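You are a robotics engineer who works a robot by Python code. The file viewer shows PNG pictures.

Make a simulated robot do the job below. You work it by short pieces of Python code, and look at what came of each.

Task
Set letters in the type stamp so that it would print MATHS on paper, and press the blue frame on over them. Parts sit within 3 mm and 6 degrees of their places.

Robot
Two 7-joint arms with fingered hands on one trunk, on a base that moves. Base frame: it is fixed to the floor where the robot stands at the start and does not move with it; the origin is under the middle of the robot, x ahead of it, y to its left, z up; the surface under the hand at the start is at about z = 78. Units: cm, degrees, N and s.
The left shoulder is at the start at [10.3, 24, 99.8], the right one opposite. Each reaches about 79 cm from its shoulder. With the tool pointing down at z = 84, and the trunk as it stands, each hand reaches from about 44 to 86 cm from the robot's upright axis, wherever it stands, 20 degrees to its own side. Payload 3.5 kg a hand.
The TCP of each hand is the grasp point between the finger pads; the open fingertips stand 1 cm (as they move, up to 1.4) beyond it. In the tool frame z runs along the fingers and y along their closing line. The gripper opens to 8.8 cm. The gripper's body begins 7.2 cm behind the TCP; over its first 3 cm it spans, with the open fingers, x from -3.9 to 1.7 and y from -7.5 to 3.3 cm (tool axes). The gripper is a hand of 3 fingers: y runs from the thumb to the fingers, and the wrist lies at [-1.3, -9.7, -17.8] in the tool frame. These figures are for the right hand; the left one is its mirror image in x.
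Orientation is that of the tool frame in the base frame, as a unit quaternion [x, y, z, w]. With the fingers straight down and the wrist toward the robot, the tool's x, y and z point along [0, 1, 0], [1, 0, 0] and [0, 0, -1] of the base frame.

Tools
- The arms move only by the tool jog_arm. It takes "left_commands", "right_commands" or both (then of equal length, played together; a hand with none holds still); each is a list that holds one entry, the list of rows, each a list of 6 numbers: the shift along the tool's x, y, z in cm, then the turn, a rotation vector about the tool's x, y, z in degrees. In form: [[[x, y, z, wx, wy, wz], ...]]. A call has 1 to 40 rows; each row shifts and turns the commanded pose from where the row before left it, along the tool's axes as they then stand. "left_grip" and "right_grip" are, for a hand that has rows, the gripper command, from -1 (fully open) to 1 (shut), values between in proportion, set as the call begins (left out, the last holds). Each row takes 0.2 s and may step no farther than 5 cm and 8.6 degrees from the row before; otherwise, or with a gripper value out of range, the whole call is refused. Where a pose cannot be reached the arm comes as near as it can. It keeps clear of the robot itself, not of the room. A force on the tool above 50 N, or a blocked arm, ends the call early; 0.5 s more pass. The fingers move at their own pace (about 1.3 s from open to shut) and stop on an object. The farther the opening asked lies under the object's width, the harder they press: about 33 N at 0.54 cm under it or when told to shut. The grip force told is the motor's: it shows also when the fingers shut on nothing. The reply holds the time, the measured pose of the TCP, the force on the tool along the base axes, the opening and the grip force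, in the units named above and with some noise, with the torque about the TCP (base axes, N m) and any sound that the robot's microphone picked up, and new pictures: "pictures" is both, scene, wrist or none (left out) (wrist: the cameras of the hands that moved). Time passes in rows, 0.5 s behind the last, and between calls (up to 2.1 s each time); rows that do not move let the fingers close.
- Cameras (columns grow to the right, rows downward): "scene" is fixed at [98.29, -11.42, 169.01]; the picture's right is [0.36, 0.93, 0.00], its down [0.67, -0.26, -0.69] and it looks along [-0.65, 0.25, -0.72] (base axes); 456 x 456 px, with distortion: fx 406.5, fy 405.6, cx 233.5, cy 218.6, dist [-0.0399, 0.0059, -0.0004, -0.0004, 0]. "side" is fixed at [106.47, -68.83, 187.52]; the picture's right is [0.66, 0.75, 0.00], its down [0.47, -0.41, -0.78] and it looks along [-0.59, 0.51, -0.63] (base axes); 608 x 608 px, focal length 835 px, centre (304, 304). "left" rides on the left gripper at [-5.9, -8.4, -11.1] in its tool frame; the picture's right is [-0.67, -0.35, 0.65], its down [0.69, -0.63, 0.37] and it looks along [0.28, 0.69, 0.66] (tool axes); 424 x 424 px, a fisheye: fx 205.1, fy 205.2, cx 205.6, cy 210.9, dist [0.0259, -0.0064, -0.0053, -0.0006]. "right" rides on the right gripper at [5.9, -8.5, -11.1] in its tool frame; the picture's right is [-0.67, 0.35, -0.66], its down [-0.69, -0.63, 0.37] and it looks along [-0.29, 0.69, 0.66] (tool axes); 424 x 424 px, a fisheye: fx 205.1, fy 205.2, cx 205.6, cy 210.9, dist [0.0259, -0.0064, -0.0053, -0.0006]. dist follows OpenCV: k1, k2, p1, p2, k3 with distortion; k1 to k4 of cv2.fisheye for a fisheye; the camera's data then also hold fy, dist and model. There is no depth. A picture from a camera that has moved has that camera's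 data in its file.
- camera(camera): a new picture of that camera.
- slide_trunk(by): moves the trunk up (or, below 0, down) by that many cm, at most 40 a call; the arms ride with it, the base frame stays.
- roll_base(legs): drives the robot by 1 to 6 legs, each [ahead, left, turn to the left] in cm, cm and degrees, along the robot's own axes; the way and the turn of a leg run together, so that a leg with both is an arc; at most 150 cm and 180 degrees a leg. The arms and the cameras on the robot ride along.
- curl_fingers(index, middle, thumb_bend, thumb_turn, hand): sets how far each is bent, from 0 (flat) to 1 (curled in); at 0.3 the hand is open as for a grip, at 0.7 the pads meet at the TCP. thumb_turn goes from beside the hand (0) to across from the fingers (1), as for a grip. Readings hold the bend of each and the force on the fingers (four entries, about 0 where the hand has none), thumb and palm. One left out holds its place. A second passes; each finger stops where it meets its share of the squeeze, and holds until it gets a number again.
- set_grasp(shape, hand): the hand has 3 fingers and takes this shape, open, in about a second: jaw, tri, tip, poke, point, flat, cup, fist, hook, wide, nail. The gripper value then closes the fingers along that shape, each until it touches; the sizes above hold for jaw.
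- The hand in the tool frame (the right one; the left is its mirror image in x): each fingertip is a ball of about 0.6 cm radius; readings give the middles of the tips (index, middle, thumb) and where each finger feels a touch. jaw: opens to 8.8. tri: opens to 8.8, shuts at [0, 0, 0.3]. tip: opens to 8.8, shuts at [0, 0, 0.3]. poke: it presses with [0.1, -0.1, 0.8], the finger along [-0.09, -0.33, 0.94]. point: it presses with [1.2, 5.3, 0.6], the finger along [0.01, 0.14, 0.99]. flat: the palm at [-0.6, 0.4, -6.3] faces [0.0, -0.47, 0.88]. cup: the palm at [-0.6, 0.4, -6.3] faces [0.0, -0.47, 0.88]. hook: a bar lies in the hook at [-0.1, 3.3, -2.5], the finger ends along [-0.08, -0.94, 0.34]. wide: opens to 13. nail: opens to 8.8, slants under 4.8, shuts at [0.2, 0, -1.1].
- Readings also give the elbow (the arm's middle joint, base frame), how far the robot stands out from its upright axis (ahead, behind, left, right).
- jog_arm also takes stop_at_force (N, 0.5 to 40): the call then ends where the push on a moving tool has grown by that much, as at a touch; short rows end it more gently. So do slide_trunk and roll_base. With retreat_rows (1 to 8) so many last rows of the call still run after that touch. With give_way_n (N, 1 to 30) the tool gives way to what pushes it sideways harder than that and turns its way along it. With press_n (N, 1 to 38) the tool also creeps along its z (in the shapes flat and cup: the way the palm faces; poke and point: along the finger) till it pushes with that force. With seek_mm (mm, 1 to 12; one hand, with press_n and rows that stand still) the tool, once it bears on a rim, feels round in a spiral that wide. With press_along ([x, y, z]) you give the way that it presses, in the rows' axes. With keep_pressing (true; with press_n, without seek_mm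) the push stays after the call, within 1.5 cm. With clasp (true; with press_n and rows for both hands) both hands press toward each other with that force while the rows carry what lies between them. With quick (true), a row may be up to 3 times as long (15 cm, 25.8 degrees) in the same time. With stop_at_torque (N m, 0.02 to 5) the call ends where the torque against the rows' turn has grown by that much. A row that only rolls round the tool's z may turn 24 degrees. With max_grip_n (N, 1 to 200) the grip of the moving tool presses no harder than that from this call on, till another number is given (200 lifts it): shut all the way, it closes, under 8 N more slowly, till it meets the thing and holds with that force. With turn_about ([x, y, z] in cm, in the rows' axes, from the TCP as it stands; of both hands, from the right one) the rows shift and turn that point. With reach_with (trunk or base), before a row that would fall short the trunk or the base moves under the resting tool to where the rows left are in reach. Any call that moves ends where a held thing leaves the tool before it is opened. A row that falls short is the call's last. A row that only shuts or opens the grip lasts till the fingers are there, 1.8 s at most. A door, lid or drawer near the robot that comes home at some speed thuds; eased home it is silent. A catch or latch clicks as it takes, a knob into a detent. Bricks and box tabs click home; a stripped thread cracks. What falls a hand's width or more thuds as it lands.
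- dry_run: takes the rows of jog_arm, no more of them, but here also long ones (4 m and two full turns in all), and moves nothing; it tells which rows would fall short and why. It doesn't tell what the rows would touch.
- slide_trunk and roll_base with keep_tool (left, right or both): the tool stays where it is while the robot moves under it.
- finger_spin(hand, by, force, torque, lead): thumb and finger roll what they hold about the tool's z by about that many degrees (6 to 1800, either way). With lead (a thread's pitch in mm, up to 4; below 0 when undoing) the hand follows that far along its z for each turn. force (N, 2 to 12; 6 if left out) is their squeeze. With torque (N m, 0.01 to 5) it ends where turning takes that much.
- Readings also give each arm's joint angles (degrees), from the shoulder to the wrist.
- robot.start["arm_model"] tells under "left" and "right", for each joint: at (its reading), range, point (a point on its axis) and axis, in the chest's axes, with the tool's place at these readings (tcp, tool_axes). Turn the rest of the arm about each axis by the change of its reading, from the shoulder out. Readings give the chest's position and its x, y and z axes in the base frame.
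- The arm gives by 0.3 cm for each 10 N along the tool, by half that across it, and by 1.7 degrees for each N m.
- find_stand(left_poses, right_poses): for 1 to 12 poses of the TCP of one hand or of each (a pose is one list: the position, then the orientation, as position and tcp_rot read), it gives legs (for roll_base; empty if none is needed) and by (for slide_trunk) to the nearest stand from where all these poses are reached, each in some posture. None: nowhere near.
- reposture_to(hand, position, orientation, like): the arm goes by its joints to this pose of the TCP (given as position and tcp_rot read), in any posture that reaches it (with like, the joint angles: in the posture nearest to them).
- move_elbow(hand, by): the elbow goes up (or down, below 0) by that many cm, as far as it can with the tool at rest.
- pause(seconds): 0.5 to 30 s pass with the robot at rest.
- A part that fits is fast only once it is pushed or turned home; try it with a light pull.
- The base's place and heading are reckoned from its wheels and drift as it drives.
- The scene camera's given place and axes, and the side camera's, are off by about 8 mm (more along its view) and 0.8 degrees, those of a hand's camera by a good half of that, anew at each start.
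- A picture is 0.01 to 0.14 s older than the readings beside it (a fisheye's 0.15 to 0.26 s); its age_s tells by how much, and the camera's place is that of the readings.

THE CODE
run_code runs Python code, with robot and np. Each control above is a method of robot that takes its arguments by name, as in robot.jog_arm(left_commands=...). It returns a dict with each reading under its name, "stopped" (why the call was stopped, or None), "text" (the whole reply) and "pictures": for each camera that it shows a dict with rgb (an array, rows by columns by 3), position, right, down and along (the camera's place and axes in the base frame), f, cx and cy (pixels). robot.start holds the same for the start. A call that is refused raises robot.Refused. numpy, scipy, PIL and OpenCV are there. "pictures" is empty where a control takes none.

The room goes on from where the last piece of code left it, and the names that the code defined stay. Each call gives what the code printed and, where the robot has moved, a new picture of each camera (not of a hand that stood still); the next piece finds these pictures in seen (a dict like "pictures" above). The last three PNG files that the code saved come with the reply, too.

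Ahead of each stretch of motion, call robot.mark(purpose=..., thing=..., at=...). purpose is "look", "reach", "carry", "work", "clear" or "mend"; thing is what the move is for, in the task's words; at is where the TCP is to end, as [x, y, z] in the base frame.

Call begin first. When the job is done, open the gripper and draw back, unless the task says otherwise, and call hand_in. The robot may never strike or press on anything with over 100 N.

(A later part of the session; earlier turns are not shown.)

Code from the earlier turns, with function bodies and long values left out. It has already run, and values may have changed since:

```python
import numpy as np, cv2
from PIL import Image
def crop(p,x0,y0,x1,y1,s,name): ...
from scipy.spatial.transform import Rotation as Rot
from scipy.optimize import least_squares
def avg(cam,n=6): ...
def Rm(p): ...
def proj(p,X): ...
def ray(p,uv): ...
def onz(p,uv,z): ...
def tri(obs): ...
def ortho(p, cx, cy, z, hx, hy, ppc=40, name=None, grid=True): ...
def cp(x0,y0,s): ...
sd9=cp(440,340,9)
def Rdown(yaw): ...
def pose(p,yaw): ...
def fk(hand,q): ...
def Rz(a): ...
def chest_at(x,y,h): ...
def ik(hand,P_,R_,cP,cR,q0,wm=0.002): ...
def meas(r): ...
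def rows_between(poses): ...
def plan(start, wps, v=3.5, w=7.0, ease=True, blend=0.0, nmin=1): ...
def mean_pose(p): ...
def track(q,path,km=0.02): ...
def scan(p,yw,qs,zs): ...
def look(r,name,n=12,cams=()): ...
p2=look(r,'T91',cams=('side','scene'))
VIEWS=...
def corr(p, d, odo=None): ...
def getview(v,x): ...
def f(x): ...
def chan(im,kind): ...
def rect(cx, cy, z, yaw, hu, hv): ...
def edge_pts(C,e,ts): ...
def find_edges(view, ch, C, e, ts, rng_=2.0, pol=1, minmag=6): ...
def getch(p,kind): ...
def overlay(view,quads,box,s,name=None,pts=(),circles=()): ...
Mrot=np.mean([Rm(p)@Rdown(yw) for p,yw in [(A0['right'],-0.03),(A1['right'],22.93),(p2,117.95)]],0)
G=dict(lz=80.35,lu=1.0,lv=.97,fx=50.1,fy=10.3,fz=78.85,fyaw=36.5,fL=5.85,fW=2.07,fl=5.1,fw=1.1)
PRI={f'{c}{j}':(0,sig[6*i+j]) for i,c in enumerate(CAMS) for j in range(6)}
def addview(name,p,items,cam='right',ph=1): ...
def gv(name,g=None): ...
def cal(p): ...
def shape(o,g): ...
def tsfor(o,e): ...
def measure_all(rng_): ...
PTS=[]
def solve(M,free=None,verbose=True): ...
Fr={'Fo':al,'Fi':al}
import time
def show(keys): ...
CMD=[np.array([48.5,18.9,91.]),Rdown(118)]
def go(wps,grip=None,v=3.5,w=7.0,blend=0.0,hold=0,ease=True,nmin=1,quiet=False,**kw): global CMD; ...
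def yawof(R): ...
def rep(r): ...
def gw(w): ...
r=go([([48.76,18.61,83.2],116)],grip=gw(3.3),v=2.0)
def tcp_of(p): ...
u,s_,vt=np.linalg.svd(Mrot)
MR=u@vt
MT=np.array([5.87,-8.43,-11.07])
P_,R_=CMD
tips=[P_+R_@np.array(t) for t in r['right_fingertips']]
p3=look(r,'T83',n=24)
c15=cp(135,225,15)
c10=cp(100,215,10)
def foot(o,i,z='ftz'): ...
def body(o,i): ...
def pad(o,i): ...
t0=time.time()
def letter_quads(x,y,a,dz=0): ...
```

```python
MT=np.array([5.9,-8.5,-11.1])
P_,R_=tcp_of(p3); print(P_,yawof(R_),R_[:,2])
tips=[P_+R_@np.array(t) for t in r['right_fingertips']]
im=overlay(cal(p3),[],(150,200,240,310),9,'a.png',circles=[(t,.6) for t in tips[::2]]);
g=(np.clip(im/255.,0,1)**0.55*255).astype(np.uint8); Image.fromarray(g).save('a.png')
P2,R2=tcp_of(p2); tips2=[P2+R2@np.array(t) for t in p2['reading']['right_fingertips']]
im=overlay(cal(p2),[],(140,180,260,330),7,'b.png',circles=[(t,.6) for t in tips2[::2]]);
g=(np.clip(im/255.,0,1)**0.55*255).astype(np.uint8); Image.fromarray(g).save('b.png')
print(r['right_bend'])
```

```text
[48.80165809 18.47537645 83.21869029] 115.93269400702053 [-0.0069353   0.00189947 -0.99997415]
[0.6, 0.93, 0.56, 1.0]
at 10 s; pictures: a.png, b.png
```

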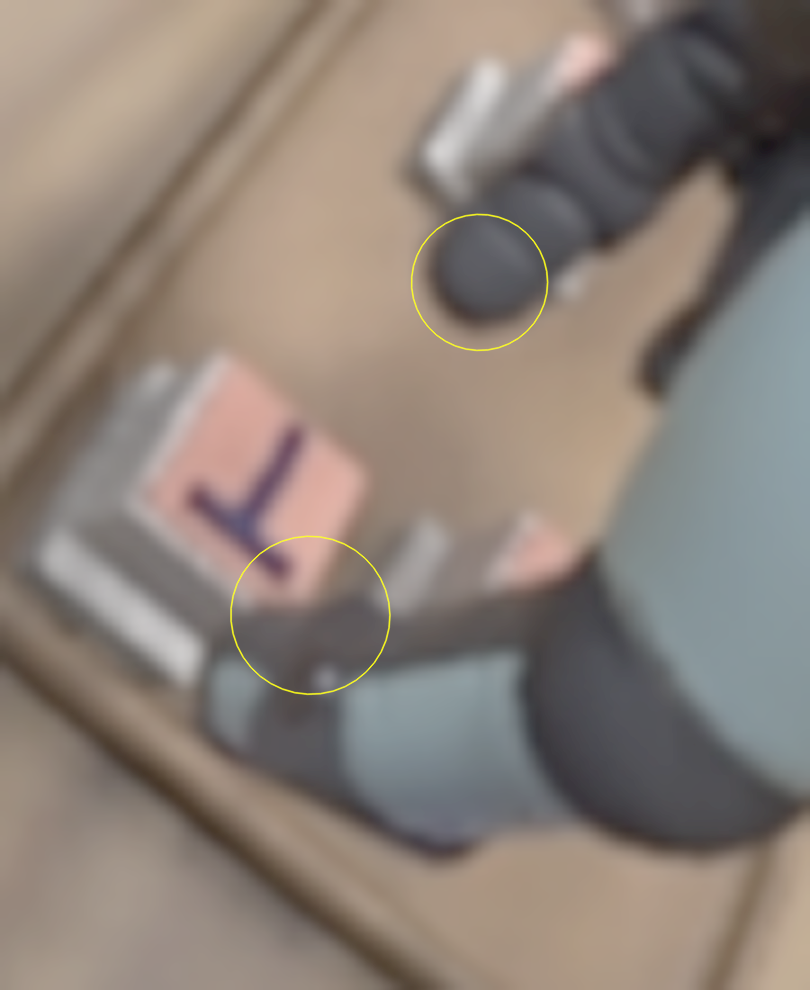

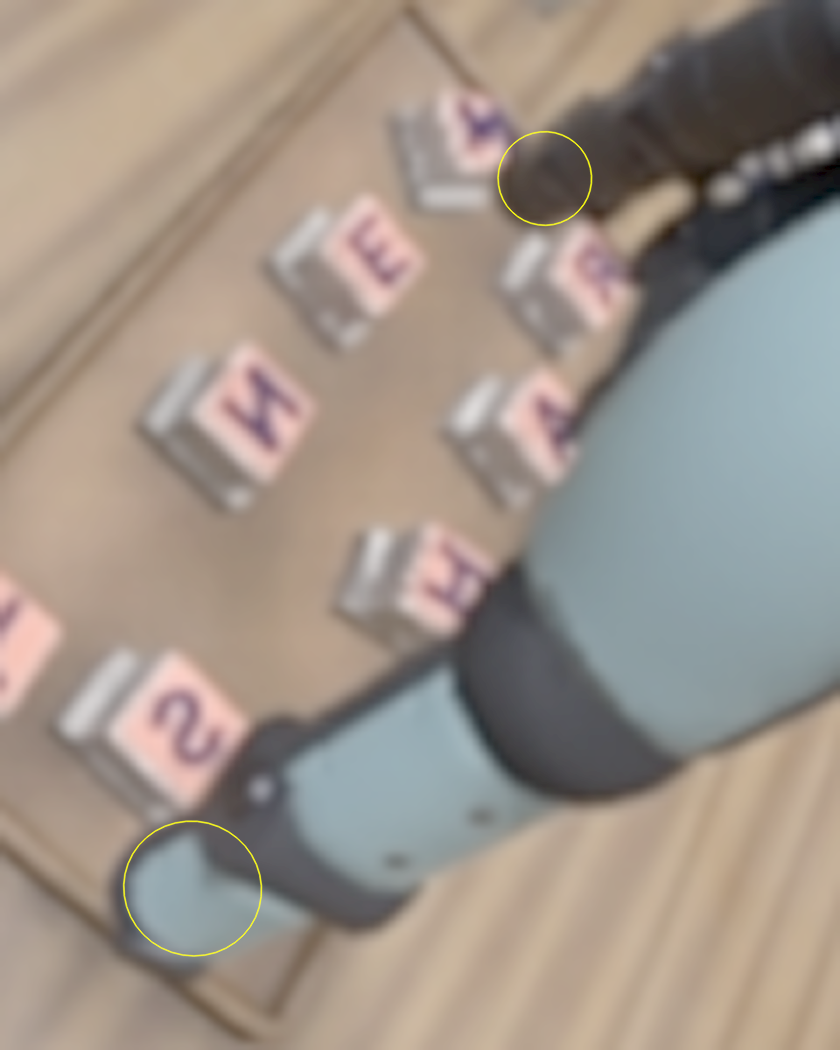

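```python
def sync(p):
    global CMD
    P_,R_=tcp_of(p); CMD=[P_,CMD[1]]
sync(p3)
yT=Rdown(116)[:,1]; tgt=np.array([G['Tx'],G['Ty'],80.0])+0.2*yT
r=go([(tgt+[0,0,1.8],116),(tgt,116)],v=1.0,stop_at_force=5)
p4=look(r,'Tdown'); print(tcp_of(p4)[0],tgt)
overlay(cal(p4),letter_quads(G['Tx'],G['Ty'],G['Ta']),(150,200,250,300),10,'a.png');
```

```text
t 11.4 stopped None pos [48.57 18.9  80.  ] cmd [48.7  18.79 80.  ] yaw 116.1 z [-0.003 -0.003 -1.   ] F [0.3, 0.1, 0.1] w 3.29 gf 0.2
   tips [[0.04, 2.2, 0.3], [-0.69, -0.33, -3.93], [0.03, -2.3, 0.3]] ff [0.0, 0.0, 0.0, 0.1, 0.3, 0.0] q [105.4, 61.4, -86.6, 115.1, 120.8, -48.3, -13.0] el [55.38, -17.44, 104.74]
   >> right joints allow a turn about the tool's z of: [160.0, -80.0]
[48.79411891 18.9444077  80.04677066] [48.70050738 18.78665238 80.        ]
at 11 s; pictures: scene, right, side, a.png
```

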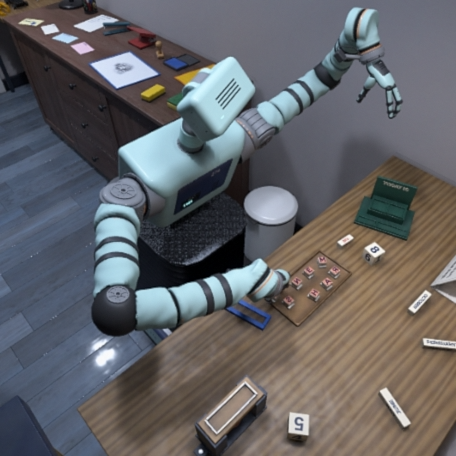

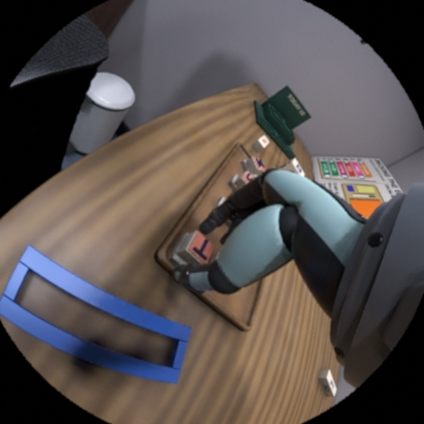

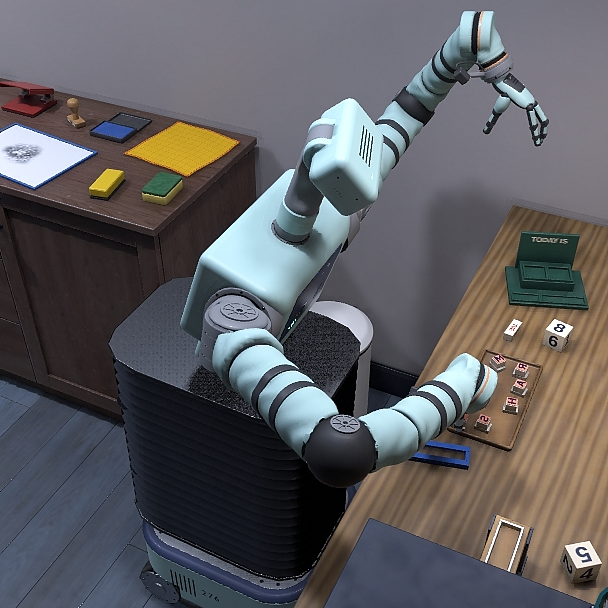

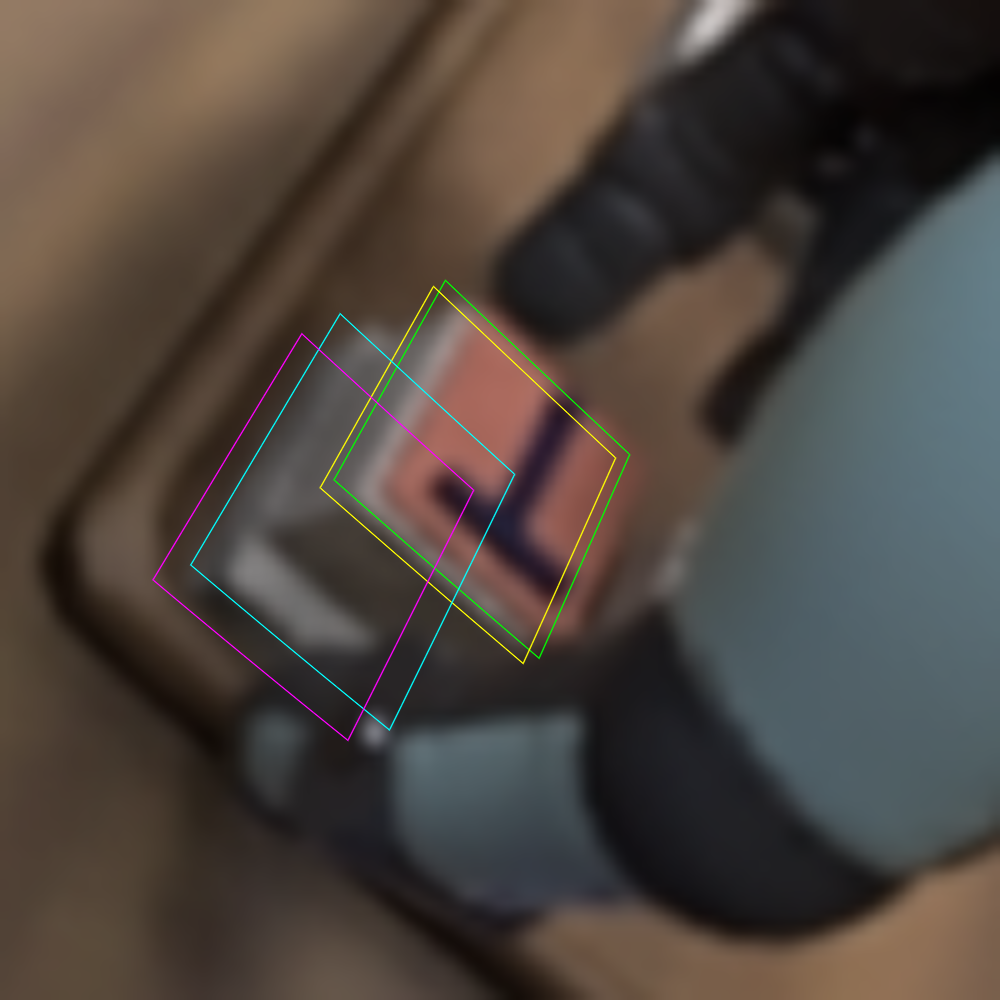

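```python
def addview(name,p,items,cam='right',ph=1):
    VIEWS[name]=dict(p=p,cam=cam,ph=ph,items=items)
    if cam=='right' and ph==1:
        for j in range(6): G.setdefault(f'{name}_{j}',0.); PRI[f'{name}_{j}']=(0,.1 if j<3 else .15)
for n in ['r1','r2','r3']: addview(n,VIEWS[n]['p'],VIEWS[n]['items'])
addview('r4',p4,{**Fr})
def measure_view(name,rg):
    global VIEWS
    keep=VIEWS; VIEWS={name:keep[name]}
    try: return measure_all(rg)
    finally: VIEWS=keep
for rg in [4,2]:
    M4=measure_view('r4',rg); SD=solve(M4,[f'r4_{j}' for j in range(6)])
show([f'r4_{j}' for j in range(6)])
overlay(gv('r4'),letter_quads(G['Tx'],G['Ty'],G['Ta']),(150,200,250,300),10,'a.png');
overlay(gv('r4'),[shape(o,G)[0] for o in ['Fo','Fi']],(0,230,210,400),5,'b.png');
v=gv('r4'); print(v['position']-cal(p4)['position'])
```

```text
r4 30 rms 0.13; 
r4 31 rms 0.13; 
{'r4_0': (-0.18, 0.04), 'r4_1': (-0.11, 0.03), 'r4_2': (-0.06, 0.02), 'r4_3': (-0.03, 0.13), 'r4_4': (0.05, 0.14), 'r4_5': (-0.01, 0.12)}
[-0.17125278 -0.12758053 -0.03576859]
at 11 s; pictures: a.png, b.png
```

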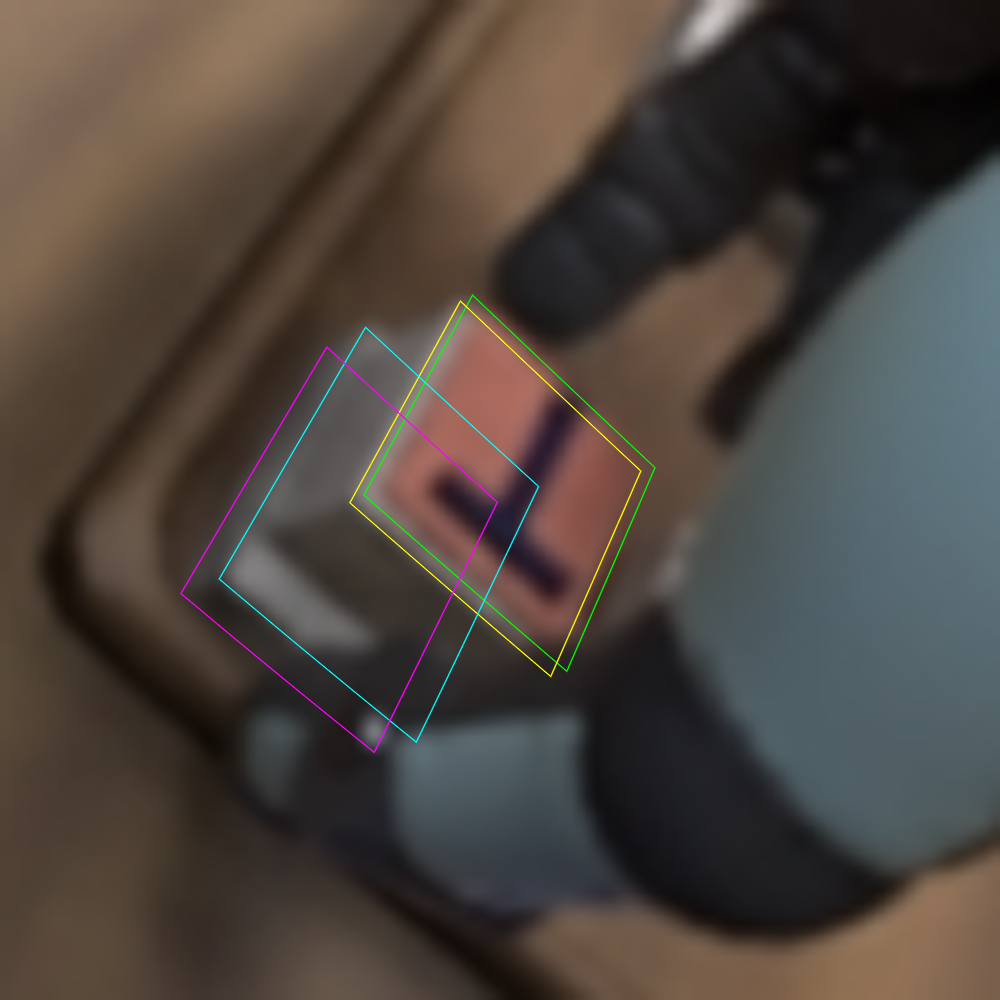

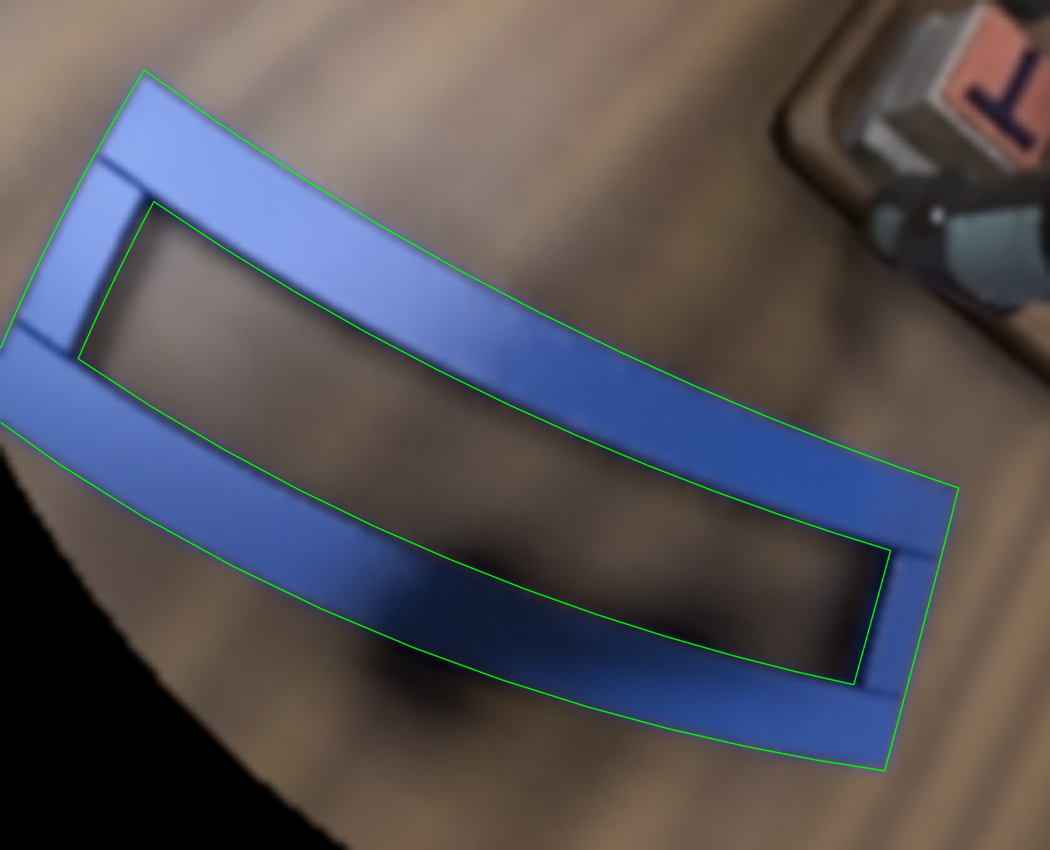

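```python
CMD=[np.array([48.66,18.92,79.98]),Rdown(116)]
def grip(g,n=1,**kw):
    r=robot.jog_arm(right_commands=[[[0.]*6]*n],right_grip=float(g),**kw); rep(r); return r
r=grip(1,max_grip_n=14)
p5=look(r,'Tgrip',n=16)
crop(p5,150,200,250,300,10,'a.png');
```

```text
t 12.9 stopped None pos [48.54 18.88 80.03] cmd [48.66 18.92 79.98] yaw 116.1 z [-0.003 -0.003 -1.   ] F [1.4, -1.0, 4.3] w 1.86 gf 6.1
   tips [[0.13, 1.01, 0.34], [-0.73, -0.25, -4.08], [-0.03, -1.94, 0.17]] ff [4.3, 0.1, 0.0, 0.0, 4.5, 0.0] q [105.5, 61.4, -86.6, 115.1, 120.7, -48.2, -12.8] el [55.38, -17.44, 104.74]
   >> right_mean force: [0.26, 0.08, 0.92]
   >> right_touch: [[0.06, 0.81, 0.54], -, [-0.38, -2.14, 0.86]]
   >> right joints allow a turn about the tool's z of: [160.0, -80.0]
at 13 s; pictures: scene, right, side, a.png
```

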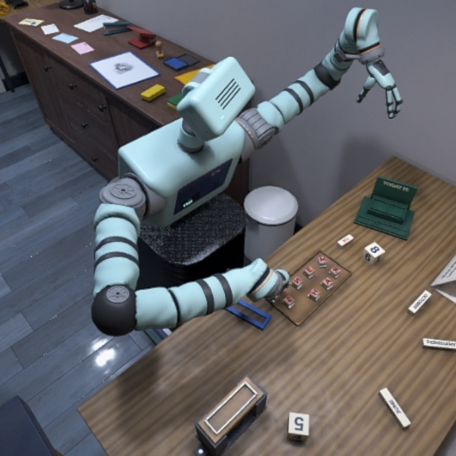

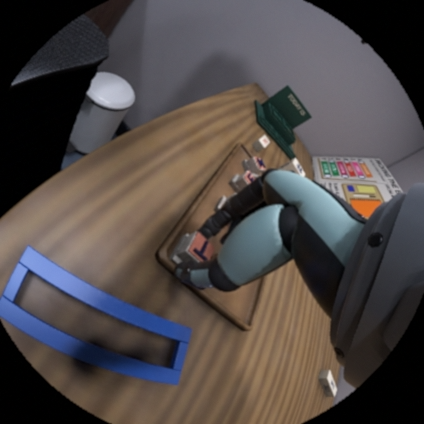

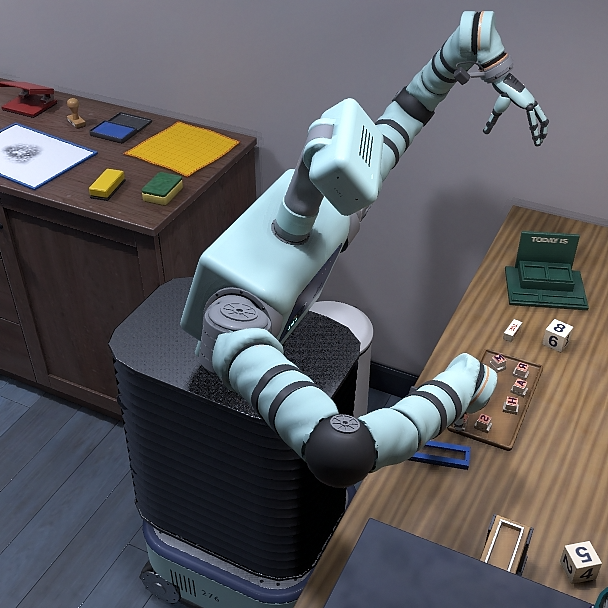

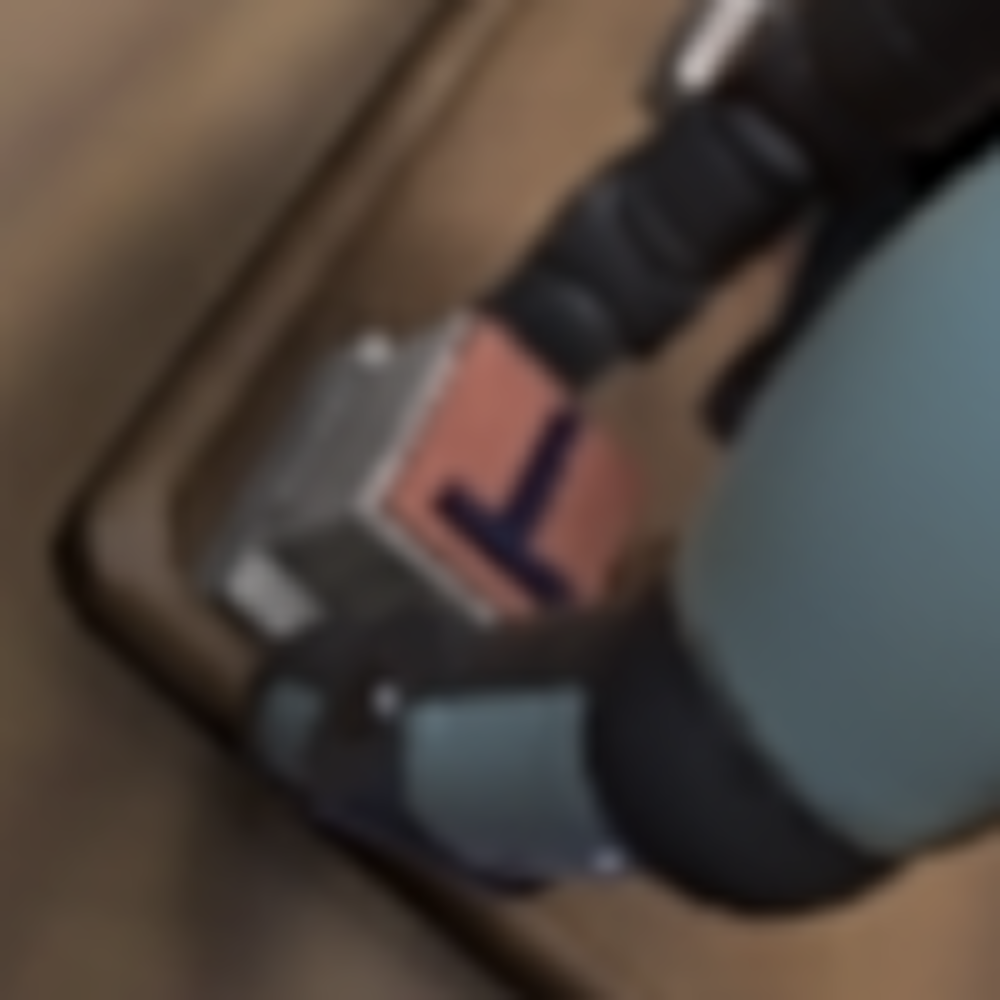

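```python
robot.mark(purpose="carry",thing="letter T",at=[73,-2.3,87.7])
r=go([(CMD[0]+[0,0,3.5],116)],v=1.0)
p6=look(r,'Tlift',n=16)
crop(p6,150,200,250,300,10,'a.png');
```

```text
t 14.3 stopped None pos [48.71 18.81 83.56] cmd [48.66 18.92 83.48] yaw 116.1 z [-0.004 -0.001 -1.   ] F [-0.5, -0.2, -0.8] w 1.3 gf 13.7
   tips [[0.13, 0.97, 0.34], [-0.68, -0.19, -4.82], [-0.08, -1.59, 0.27]] ff [14.3, 0.0, 0.0, 0.0, 15.2, 0.0] q [108.7, 63.1, -84.3, 115.4, 126.0, -52.3, -11.7] el [55.06, -17.93, 106.44]
   >> right_touch: [[-0.11, 0.83, 0.54], -, [-0.1, -1.27, 0.31]]
   >> right joints allow a turn about the tool's z of: [170.0, -70.0]
at 14 s; pictures: scene, right, side, a.png
```

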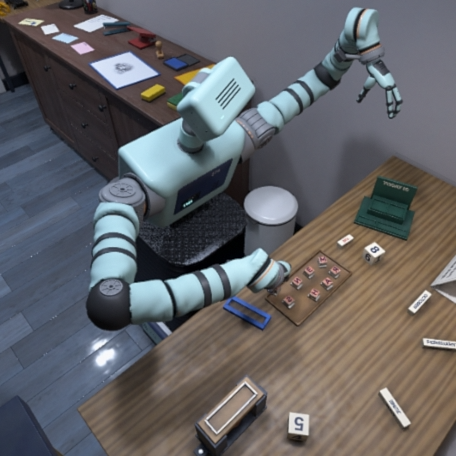

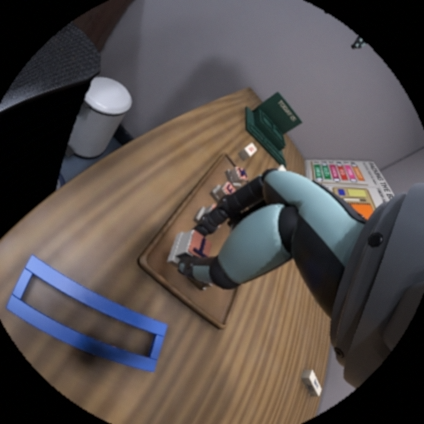

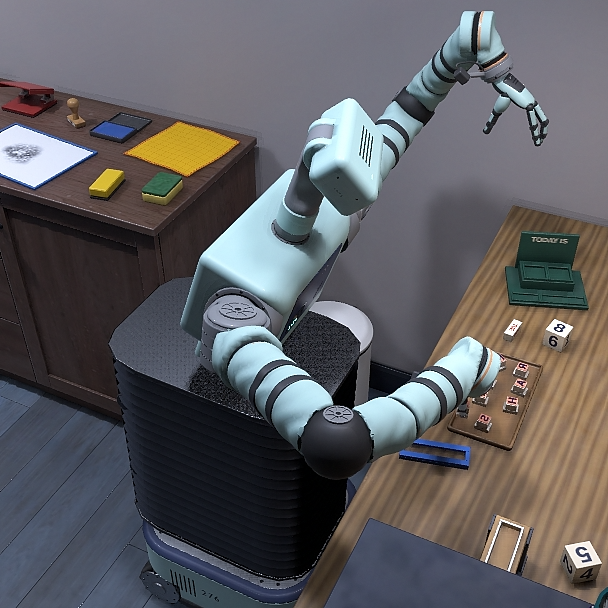

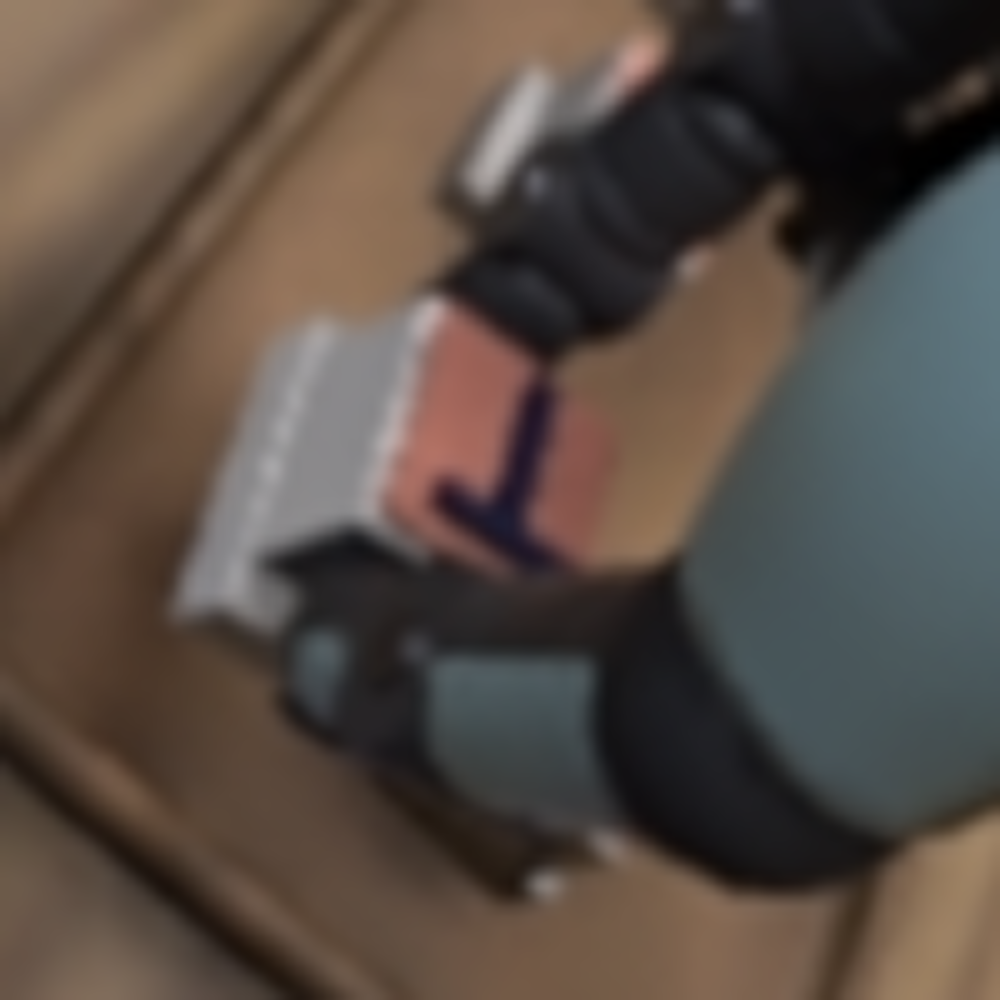

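```python
def toolcam(p):
    q=dict(p); q['position']=MT.copy(); q['right'],q['down'],q['along']=MR; return cal(q)
LD=dict(fu=1.27,fv=.98,fh=.5,bu=.93,bv=.93,bh=1.9,pu=.87,pv=.87,ph=2.05)
# letter frame: x along tool x at rest, y along tool y, z down ; origin = middle of the foot's underside
def lpt(part,sx,sy,D=None):
    D=D or LD
    hu,hv,h={'fb':(D['fu'],D['fv'],0),'ft':(D['fu'],D['fv'],D['fh']),'bb':(D['bu'],D['bv'],D['fh']),'bt':(D['bu'],D['bv'],D['bh']),'pt':(D['pu'],D['pv'],D['ph']),'pb':(D['pu'],D['pv'],D['bh'])}[part]
    return np.array([sx*hv,sy*hu,-h])
def lpose(x): return np.array(x[:3]),Rot.from_rotvec(np.radians(x[3:6])).as_matrix()
def lquads(x,D=None):
    t,R=lpose(x); return [(np.array([R@lpt(pt,a,b,D)+t for a,b in[(1,1),(1,-1),(-1,-1),(-1,1)]]),c) for pt,c in[('fb',3),('ft',2),('bt',1),('pt',0)]]
def fit_pts(view,obs,x0,pri=None):
    def f(x):
        t,R=lpose(x); res=[proj(view,R@lpt(*k)+t)[0]-uv for k,uv in obs]
        return np.r_[np.concatenate(res)/.4,(x-x0)/(pri if pri is not None else [1,.3,.3,20,20,20])]
    s=least_squares(f,x0); return s.x,np.sqrt(np.diag(np.linalg.inv(s.jac.T@s.jac))),s.fun[:-6]*.4
c=cp(150,200,10)
o5=[(('ft',1,-1),c(218,585)),(('ft',1,1),c(370,338)),(('bt',1,-1),c(357,512)),(('bt',1,1),c(462,315)),(('bb',1,-1),c(272,550)),(('pt',-1,1),c(648,478)),(('pt',1,-1),c(382,503))]
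o6=[(('fb',1,-1),c(172,615)),(('fb',1,1),c(268,345)),(('ft',1,1),c(322,322)),(('ft',1,-1),c(215,605)),(('bt',1,1),c(432,295)),(('bt',1,-1),c(362,518)),(('bb',1,-1),c(262,562)),(('pt',-1,1),c(618,432)),(('pt',1,-1),c(388,500)),(('pt',1,1),c(447,303))]
x5,sd,e=fit_pts(toolcam(p5),o5,np.array([0,-.3,1.6,0,0,0.])); print(x5.round(2),sd.round(2),e.round(1))
x6,sd,e=fit_pts(toolcam(p6),o6,np.array([0,-.3,1.6,0,0,0.])); print(x6.round(2),sd.round(2),e.round(1))
overlay(toolcam(p5),lquads(x5),(160,215,230,285),14,'a.png',circles=[(np.array(t),.5) for t in p5['reading']['right_fingertips'][::2]]);
overlay(toolcam(p6),lquads(x6),(160,215,230,285),14,'b.png',circles=[(np.array(t),.5) for t in p6['reading']['right_fingertips'][::2]]);
```

```text
[-0.21 -0.22  1.63 -1.16 -2.16  0.29] [0.05 0.08 0.1  0.82 0.86 0.61] [ 1.   0.   0.5  0.   0.2 -0.2  0.5  0.3 -1.8  0.4 -0.3 -0.6 -0.1  0.1]
[ 0.17 -0.48  1.44  4.38  1.79 -8.92] [0.04 0.06 0.08 0.62 0.67 0.53] [ 0.8  0.2  0.9 -0.2 -0.5  0.   0.6 -0.3 -0.1  0.3  0.4 -0.5 -2.2  0.3
 -0.2 -0.1  0.1  0.4  0.2 -0.1]
at 14 s; pictures: a.png, b.png
```

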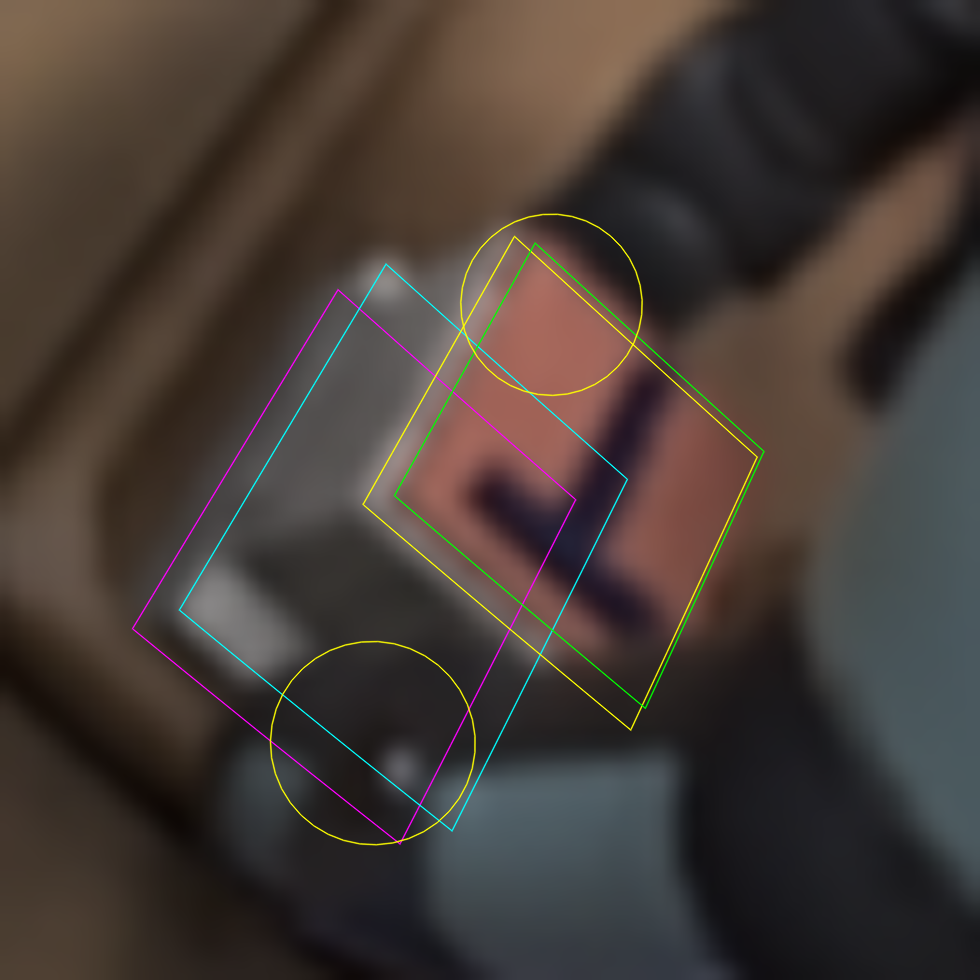

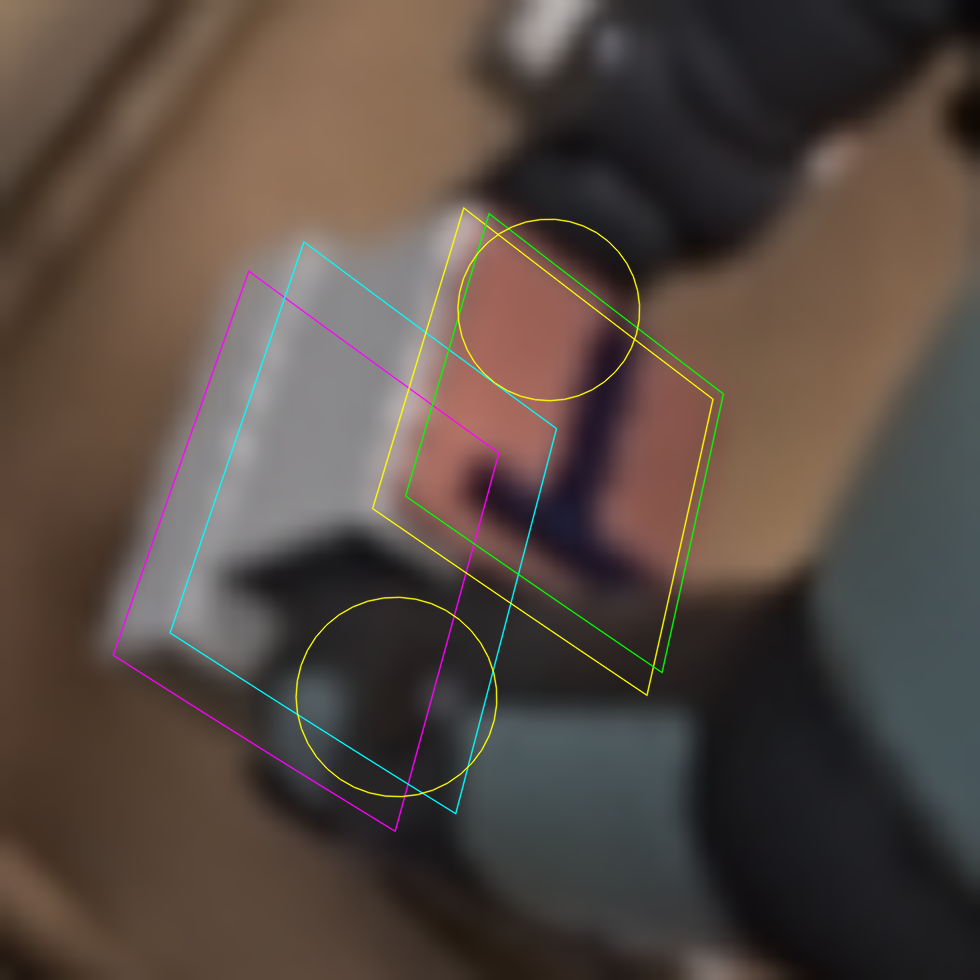

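```python
from scipy.ndimage import gaussian_filter, binary_dilation, binary_erosion
class ROI:
    def __init__(s,p,box,ss=4,excl=(),incl=None):
        s.p=p; s.box=x0,y0,x1,y1=[int(v) for v in box]; s.ss=ss; s.h,s.w=y1-y0,x1-x0
        u=x0-.5+(np.arange(s.w*ss)+.5)/ss; v=y0-.5+(np.arange(s.h*ss)+.5)/ss
        U,V=np.meshgrid(u,v); rs_=np.random.RandomState(1)
        U=U+rs_.uniform(-.5,.5,U.shape)/ss; V=V+rs_.uniform(-.5,.5,U.shape)/ss
        q=dict(p); q['right'],q['down'],q['along']=np.eye(3)
        s.d=ray(q,np.stack([U.ravel(),V.ravel()],1)).reshape(s.h*ss,s.w*ss,3).astype(np.float32)
        im=p['rgb'][y0:y1,x0:x1].astype(float); s.im=im
        Y=im@[.299,.587,.114]; s.Y=Y; s.C=np.stack([im[...,0]-Y,im[...,2]-Y],-1)
        m=np.ones((s.h,s.w),np.uint8)
        for poly in excl: cv2.fillPoly(m,[np.round(np.array(poly)-[x0,y0]).astype(np.int32)],0)
        m[:2]=0;m[-2:]=0;m[:,:2]=0;m[:,-2:]=0
        s.ok=m>0
    def ids(s,view,boxes):
        x0,y0,x1,y1=s.box; ss=s.ss; Rv=Rm(view); H,W=s.d.shape[:2]
        idm=np.zeros((H,W),np.int16); dep=np.full((H,W),1e9,np.float32)
        sg=np.array([[a,b,c] for a in(-1,0,1) for b in(-1,0,1) for c in(-1,1)])
        for bid,c,R,h in boxes:
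            uv=proj(view,c+(sg*h)@R.T); a=np.floor((uv.min(0)-[x0,y0]-.5)*ss).astype(int); b=np.ceil((uv.max(0)-[x0,y0]+1.5)*ss).astype(int)
            a=np.maximum(a,0); b=np.minimum(b,[W,H])
            if (b<=a).any(): continue
            sl=(slice(a[1],b[1]),slice(a[0],b[0])); d=s.d[sl]@(Rv@R).astype(np.float32); o=((view['position']-c)@R).astype(np.float32)
            inv=1/np.where(np.abs(d)<1e-7,1e-7,d); hh=np.sign(inv)*np.float32(h); tn=(-hh-o)*inv; tf=((hh-o)*inv).min(-1)
            ax=tn.argmax(-1); t=tn.max(-1); hit=(t<tf)&(t<dep[sl])&(t>0)
            dep[sl][hit]=t[hit]; idm[sl][hit]=(bid*3+ax+1)[hit]
        return idm
    def cover(s,idm,keys):
        return [cv2.resize((idm==k).astype(np.float32),(s.w,s.h),interpolation=cv2.INTER_AREA) for k in keys]
    def prepare(s,view,boxes,band=2,grid=7,inner=None,extra_ok=None):
        idm=s.ids(view,boxes); s.keys=[k for k in np.unique(idm) if (idm==k).sum()>=3*s.ss**2 or k==0]
        cov=s.cover(idm,s.keys)
        e=np.zeros((s.h,s.w),bool)
        for c in cov: e|=(c>.02)&(c<.98)
        m=binary_dilation(e,iterations=band)&s.ok
        if inner is not None:
            mm=np.ones((s.h,s.w),np.uint8)
            for poly in inner: cv2.fillPoly(mm,[np.round((np.array(poly)-s.box[:2])*16).astype(np.int32)],0,shift=4)
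            m&=mm>0
        if extra_ok is not None: m&=extra_ok
        s.m=m; yy,xx=np.nonzero(m); s.basis=[]
        for k,c in zip(s.keys,cov):
            cb=gaussian_filter(c,1)[m]; g=grid if k==0 else grid*2
            B=[]
            for gy in np.arange(0,s.h+g,g):
                for gx in np.arange(0,s.w+g,g):
                    b=np.maximum(0,1-abs(xx-gx)/g)*np.maximum(0,1-abs(yy-gy)/g)
                    if (b*cb).sum()>0.5: B.append(b)
            s.basis.append(np.array(B).T if B else np.zeros((len(xx),0)))
        s.wt=np.ones(len(xx))
    def resid(s,view,boxes,sg=(.8,1.5),full=False,wc=.7):
        cov=s.cover(s.ids(view,boxes),s.keys); out=[]; fits=[]
        for sig_,T,w in[(sg[0],s.Y[s.m][:,None],1),(sg[1],s.C[s.m],wc)]:
            cb=[cv2.GaussianBlur(c,(0,0),sig_)[s.m] for c in cov]
            A=np.concatenate([np.array(cb).T]+[c[:,None]*B for c,B in zip(cb,s.basis)],1); nk=len(cb)
            lam=np.r_[np.full(nk,1e-4),np.concatenate([np.full(B.shape[1],.03 if k==0 else .15) for k,B in zip(s.keys,s.basis)])]
            Aw=A*s.wt[:,None]; co=np.linalg.solve(Aw.T@A+np.diag(lam),Aw.T@T); ft=A@co; fits.append(ft)
            out.append((w*(ft-T)*np.sqrt(s.wt)[:,None]).ravel()); out.append((w*np.sqrt(lam)[:,None]*co)[nk:].ravel())
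        if full: return fits
        return np.concatenate(out)
    def reweight(s,view,boxes,sg,c=7):
        f=s.resid(view,boxes,sg,True); e=f[0][:,0]-s.Y[s.m]; s.wt=1/(1+(e/c)**2); return np.sqrt(np.mean(e**2))
    def show(s,view,boxes,sg,k=7):
        f=s.resid(view,boxes,sg,True); Y=f[0][:,0]; R=Y+f[1][:,0]; B=Y+f[1][:,1]; Gc=(Y-.299*R-.114*B)/.587
        im=s.im*0.35; im[s.m]=np.stack([R,Gc,B],1); e=np.full(s.im.shape,128.); e[s.m]=128+4*(s.Y[s.m]-Y)[:,None]
        return cv2.resize(np.clip(np.concatenate([s.im,im,e],1),0,255).astype(np.uint8),None,fx=k,fy=k,interpolation=cv2.INTER_CUBIC)
def gn(fun,x,steps,pm=None,ps=None,iters=6,noise=8.,rew=None):
    x=np.array(x,float); steps=np.array(steps,float); pm=x.copy() if pm is None else np.array(pm,float); ps=np.array(ps,float)
    for it in range(iters):
        if rew: rew(x)
        r0=fun(x)/noise; J=np.array([(fun(x+d)-fun(x-d))/(2*h*noise) for d,h in zip(np.diag(steps),steps)]).T
        H=J.T@J+np.diag(1/ps**2); dx=-np.linalg.solve(H,J.T@r0+(x-pm)/ps**2)
        cost=lambda y:np.sum((fun(y)/noise)**2)+np.sum(((y-pm)/ps)**2)
        best=min([(cost(x+a*dx),a) for a in(0,.5,1,2,3.5)]); x=x+best[1]*dx
        if best[1]==0 or np.max(np.abs(best[1]*dx)/steps)<.08: break
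    return x,np.sqrt(np.diag(np.linalg.inv(H)))
def lboxes(t,R,D=None,b=0):
    D=D or LD; z=R[:,2]
    return [(b,t-z*D['fh']/2,R,np.array([D['fv'],D['fu'],D['fh']/2])),(b+1,t-z*(D['fh']+D['bh'])/2,R,np.array([D['bv'],D['bu'],(D['bh']-D['fh'])/2])),
            (b+2,t-z*(D['bh']+D['ph'])/2,R,np.array([D['pv'],D['pu'],(D['ph']-D['bh'])/2]))]
def glyph_poly(view,t,R,k=.66):
    return proj(view,[t+R@np.array([a*k*.9,b*k*1.12,-LD['ph']-.1]) for a,b in[(1,1),(1,-1),(-1,-1),(-1,1)]])
cc=lambda c,L:[c(*a) for a in L]
thumb5=cc(c,[(235,690),(290,640),(400,610),(520,605),(640,570),(700,400),(1000,400),(1000,1000),(235,1000)])
thumb6=cc(c,[(265,690),(275,590),(330,550),(420,550),(560,555),(660,545),(700,400),(1000,400),(1000,1000),(265,1000)])
thumb4=cc(c,[(220,720),(260,660),(400,625),(600,630),(660,540),(700,400),(1000,400),(1000,1000),(220,1000)])
thumb3=cc(c15,[(530,780),(560,660),(630,615),(760,600),(830,560),(1050,560),(1050,1050),(530,1050)])
def world_letter(x,y,a,z=78.39): return np.array([x,y,z]),Rdown(a)
def fit_letter(roi,view,t0,R0,ps=(.3,.3,.3,8,8,8),iters=6,sg=(.8,1.5),extra=[],D=None,rounds=2):
    x=np.zeros(6)
    tr=lambda x:(t0+x[:3],Rot.from_rotvec(np.radians(x[3:])).as_matrix()@R0)
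    bx=lambda x:lboxes(*tr(x),D)+extra
    for k in range(rounds):
        roi.prepare(view,bx(x),inner=[glyph_poly(view,*tr(x))])
        x,sd=gn(lambda x:roi.resid(view,bx(x),sg),x,[.025]*3+[1.]*3,np.zeros(6),ps,iters,rew=lambda x:roi.reweight(view,bx(x),sg))
    return tr(x),sd,roi.reweight(view,bx(x),sg)
t0=time.time()
R6=ROI(p6,(160,220,225,275),excl=[thumb6]); v6=toolcam(p6)
(t6,Rr6),sd,rms=fit_letter(R6,v6,*lpose(x6)); print(t6,np.degrees(Rot.from_matrix(Rr6).as_rotvec()),sd,rms,time.time()-t0)
Image.fromarray(R6.show(v6,lboxes(t6,Rr6),(.8,1.5))).save('a.png')
```

```text
[ 0.21048508 -0.48010085  1.40048653] [ 3.60827487  2.20001466 -9.97507751] [0.01246432 0.01501522 0.02136999 0.43237461 0.39112381 0.3652795 ] 6.433994822475647 1.3678195476531982
at 14 s; pictures: a.png
```

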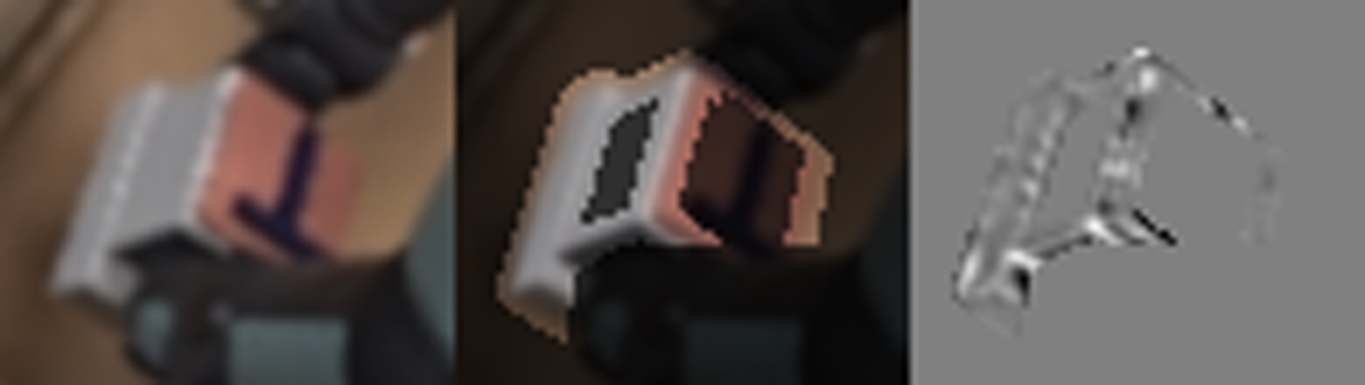

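```python
dk=list(LD)
thumb2=cc(c10,[(555,880),(620,810),(700,790),(745,690),(800,660),(1000,560),(1000,950),(555,950)])
jobs=[(ROI(p2,(115,254,153,292)),gv('r2'),'T'),(ROI(p2,(143,267,182,303),excl=[thumb2]),gv('r2'),'S'),(ROI(p2,(154,224,190,258)),gv('r2'),'N'),
      (ROI(p3,(146,232,197,282),excl=[thumb3]),gv('r3'),'T'),(ROI(p4,(164,224,220,272),excl=[thumb4]),gv('r4'),'T')]
def unpack(x):
    D=dict(zip(dk,x[:9])); sg=(x[9],x[10]); out=[]
    for i,(roi,view,o) in enumerate(jobs):
        a=x[11+3*i:14+3*i]; out.append((roi,view,)+world_letter(G[o+'x']+a[0],G[o+'y']+a[1],G[o+'a']+a[2]))
    a=x[-6:]; out.append((R6,v6,t6+a[:3],Rot.from_rotvec(np.radians(a[3:])).as_matrix()@Rr6))
    return D,sg,out
def fun(x):
    D,sg,out=unpack(x); return np.concatenate([roi.resid(view,lboxes(t,R,D),sg) for roi,view,t,R in out])
def rew(x):
    D,sg,out=unpack(x); return [round(roi.reweight(view,lboxes(t,R,D),sg),1) for roi,view,t,R in out]
x=np.r_[[LD[k] for k in dk],.8,1.5,np.zeros(15+6)]; pm=x.copy()
steps=np.r_[[.02]*9,.05,.1,[.025,.025,1]*5,[.025]*3,[1]*3]; ps=np.r_[[.15]*9,.5,1,[.2,.2,2]*5,[.2]*3,[4]*3]
t0=time.time()
for k in range(3):
    D,sg,out=unpack(x)
    for roi,view,t,R in out: roi.prepare(view,lboxes(t,R,D),inner=[glyph_poly(view,t,R,.7)])
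    x,sd=gn(fun,x,steps,pm,ps,5,rew=rew); print(dict(zip(dk,x[:9].round(3))),x[9:11].round(2),rew(x),time.time()-t0)
print(sd[:11].round(3),x[11:].round(2))
D,sg,out=unpack(x)
ims=[roi.show(view,lboxes(t,R,D),sg,6) for roi,view,t,R in out]; W=max(i.shape[1] for i in ims)
Image.fromarray(np.concatenate([np.pad(i,((0,0),(0,W-i.shape[1]),(0,0))) for i in ims])).save('a.png')
```

```text
{'fu': np.float64(1.33), 'fv': np.float64(1.027), 'fh': np.float64(0.569), 'bu': np.float64(0.95), 'bv': np.float64(0.978), 'bh': np.float64(1.892), 'pu': np.float64(0.869), 'pv': np.float64(0.89), 'ph': np.float64(2.08)} [0.97 1.39] [np.float64(4.5), np.float64(4.3), np.float64(5.2), np.float64(4.0), np.float64(3.9), np.float64(5.4)] 28.57576870918274
{'fu': np.float64(1.336), 'fv': np.float64(1.029), 'fh': np.float64(0.598), 'bu': np.float64(0.952), 'bv': np.float64(0.981), 'bh': np.float64(1.902), 'pu': np.float64(0.874), 'pv': np.float64(0.899), 'ph': np.float64(2.097)} [0.96 1.41] [np.float64(4.4), np.float64(3.8), np.float64(5.1), np.float64(4.0), np.float64(3.4), np.float64(5.3)] 46.41782283782959
{'fu': np.float64(1.336), 'fv': np.float64(1.029), 'fh': np.float64(0.598), 'bu': np.float64(0.952), 'bv': np.float64(0.981), 'bh': np.float64(1.902), 'pu': np.float64(0.874), 'pv': np.float64(0.899), 'ph': np.float64(2.097)} [0.96 1.41] [np.float64(4.2), np.float64(3.8), np.float64(4.9), np.float64(3.8), np.float64(3.5), np.float64(5.0)] 52.18633961677551
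[0.006 0.006 0.009 0.004 0.004 0.007 0.006 0.007 0.012 0.023 0.143] [-0.01  0.03 -0.16  0.02 -0.    0.57 -0.02 -0.01  1.41  0.    0.06  0.45
 -0.    0.06  0.19  0.01  0.01  0.04 -0.19  1.81  0.03]
at 14 s; pictures: a.png
```

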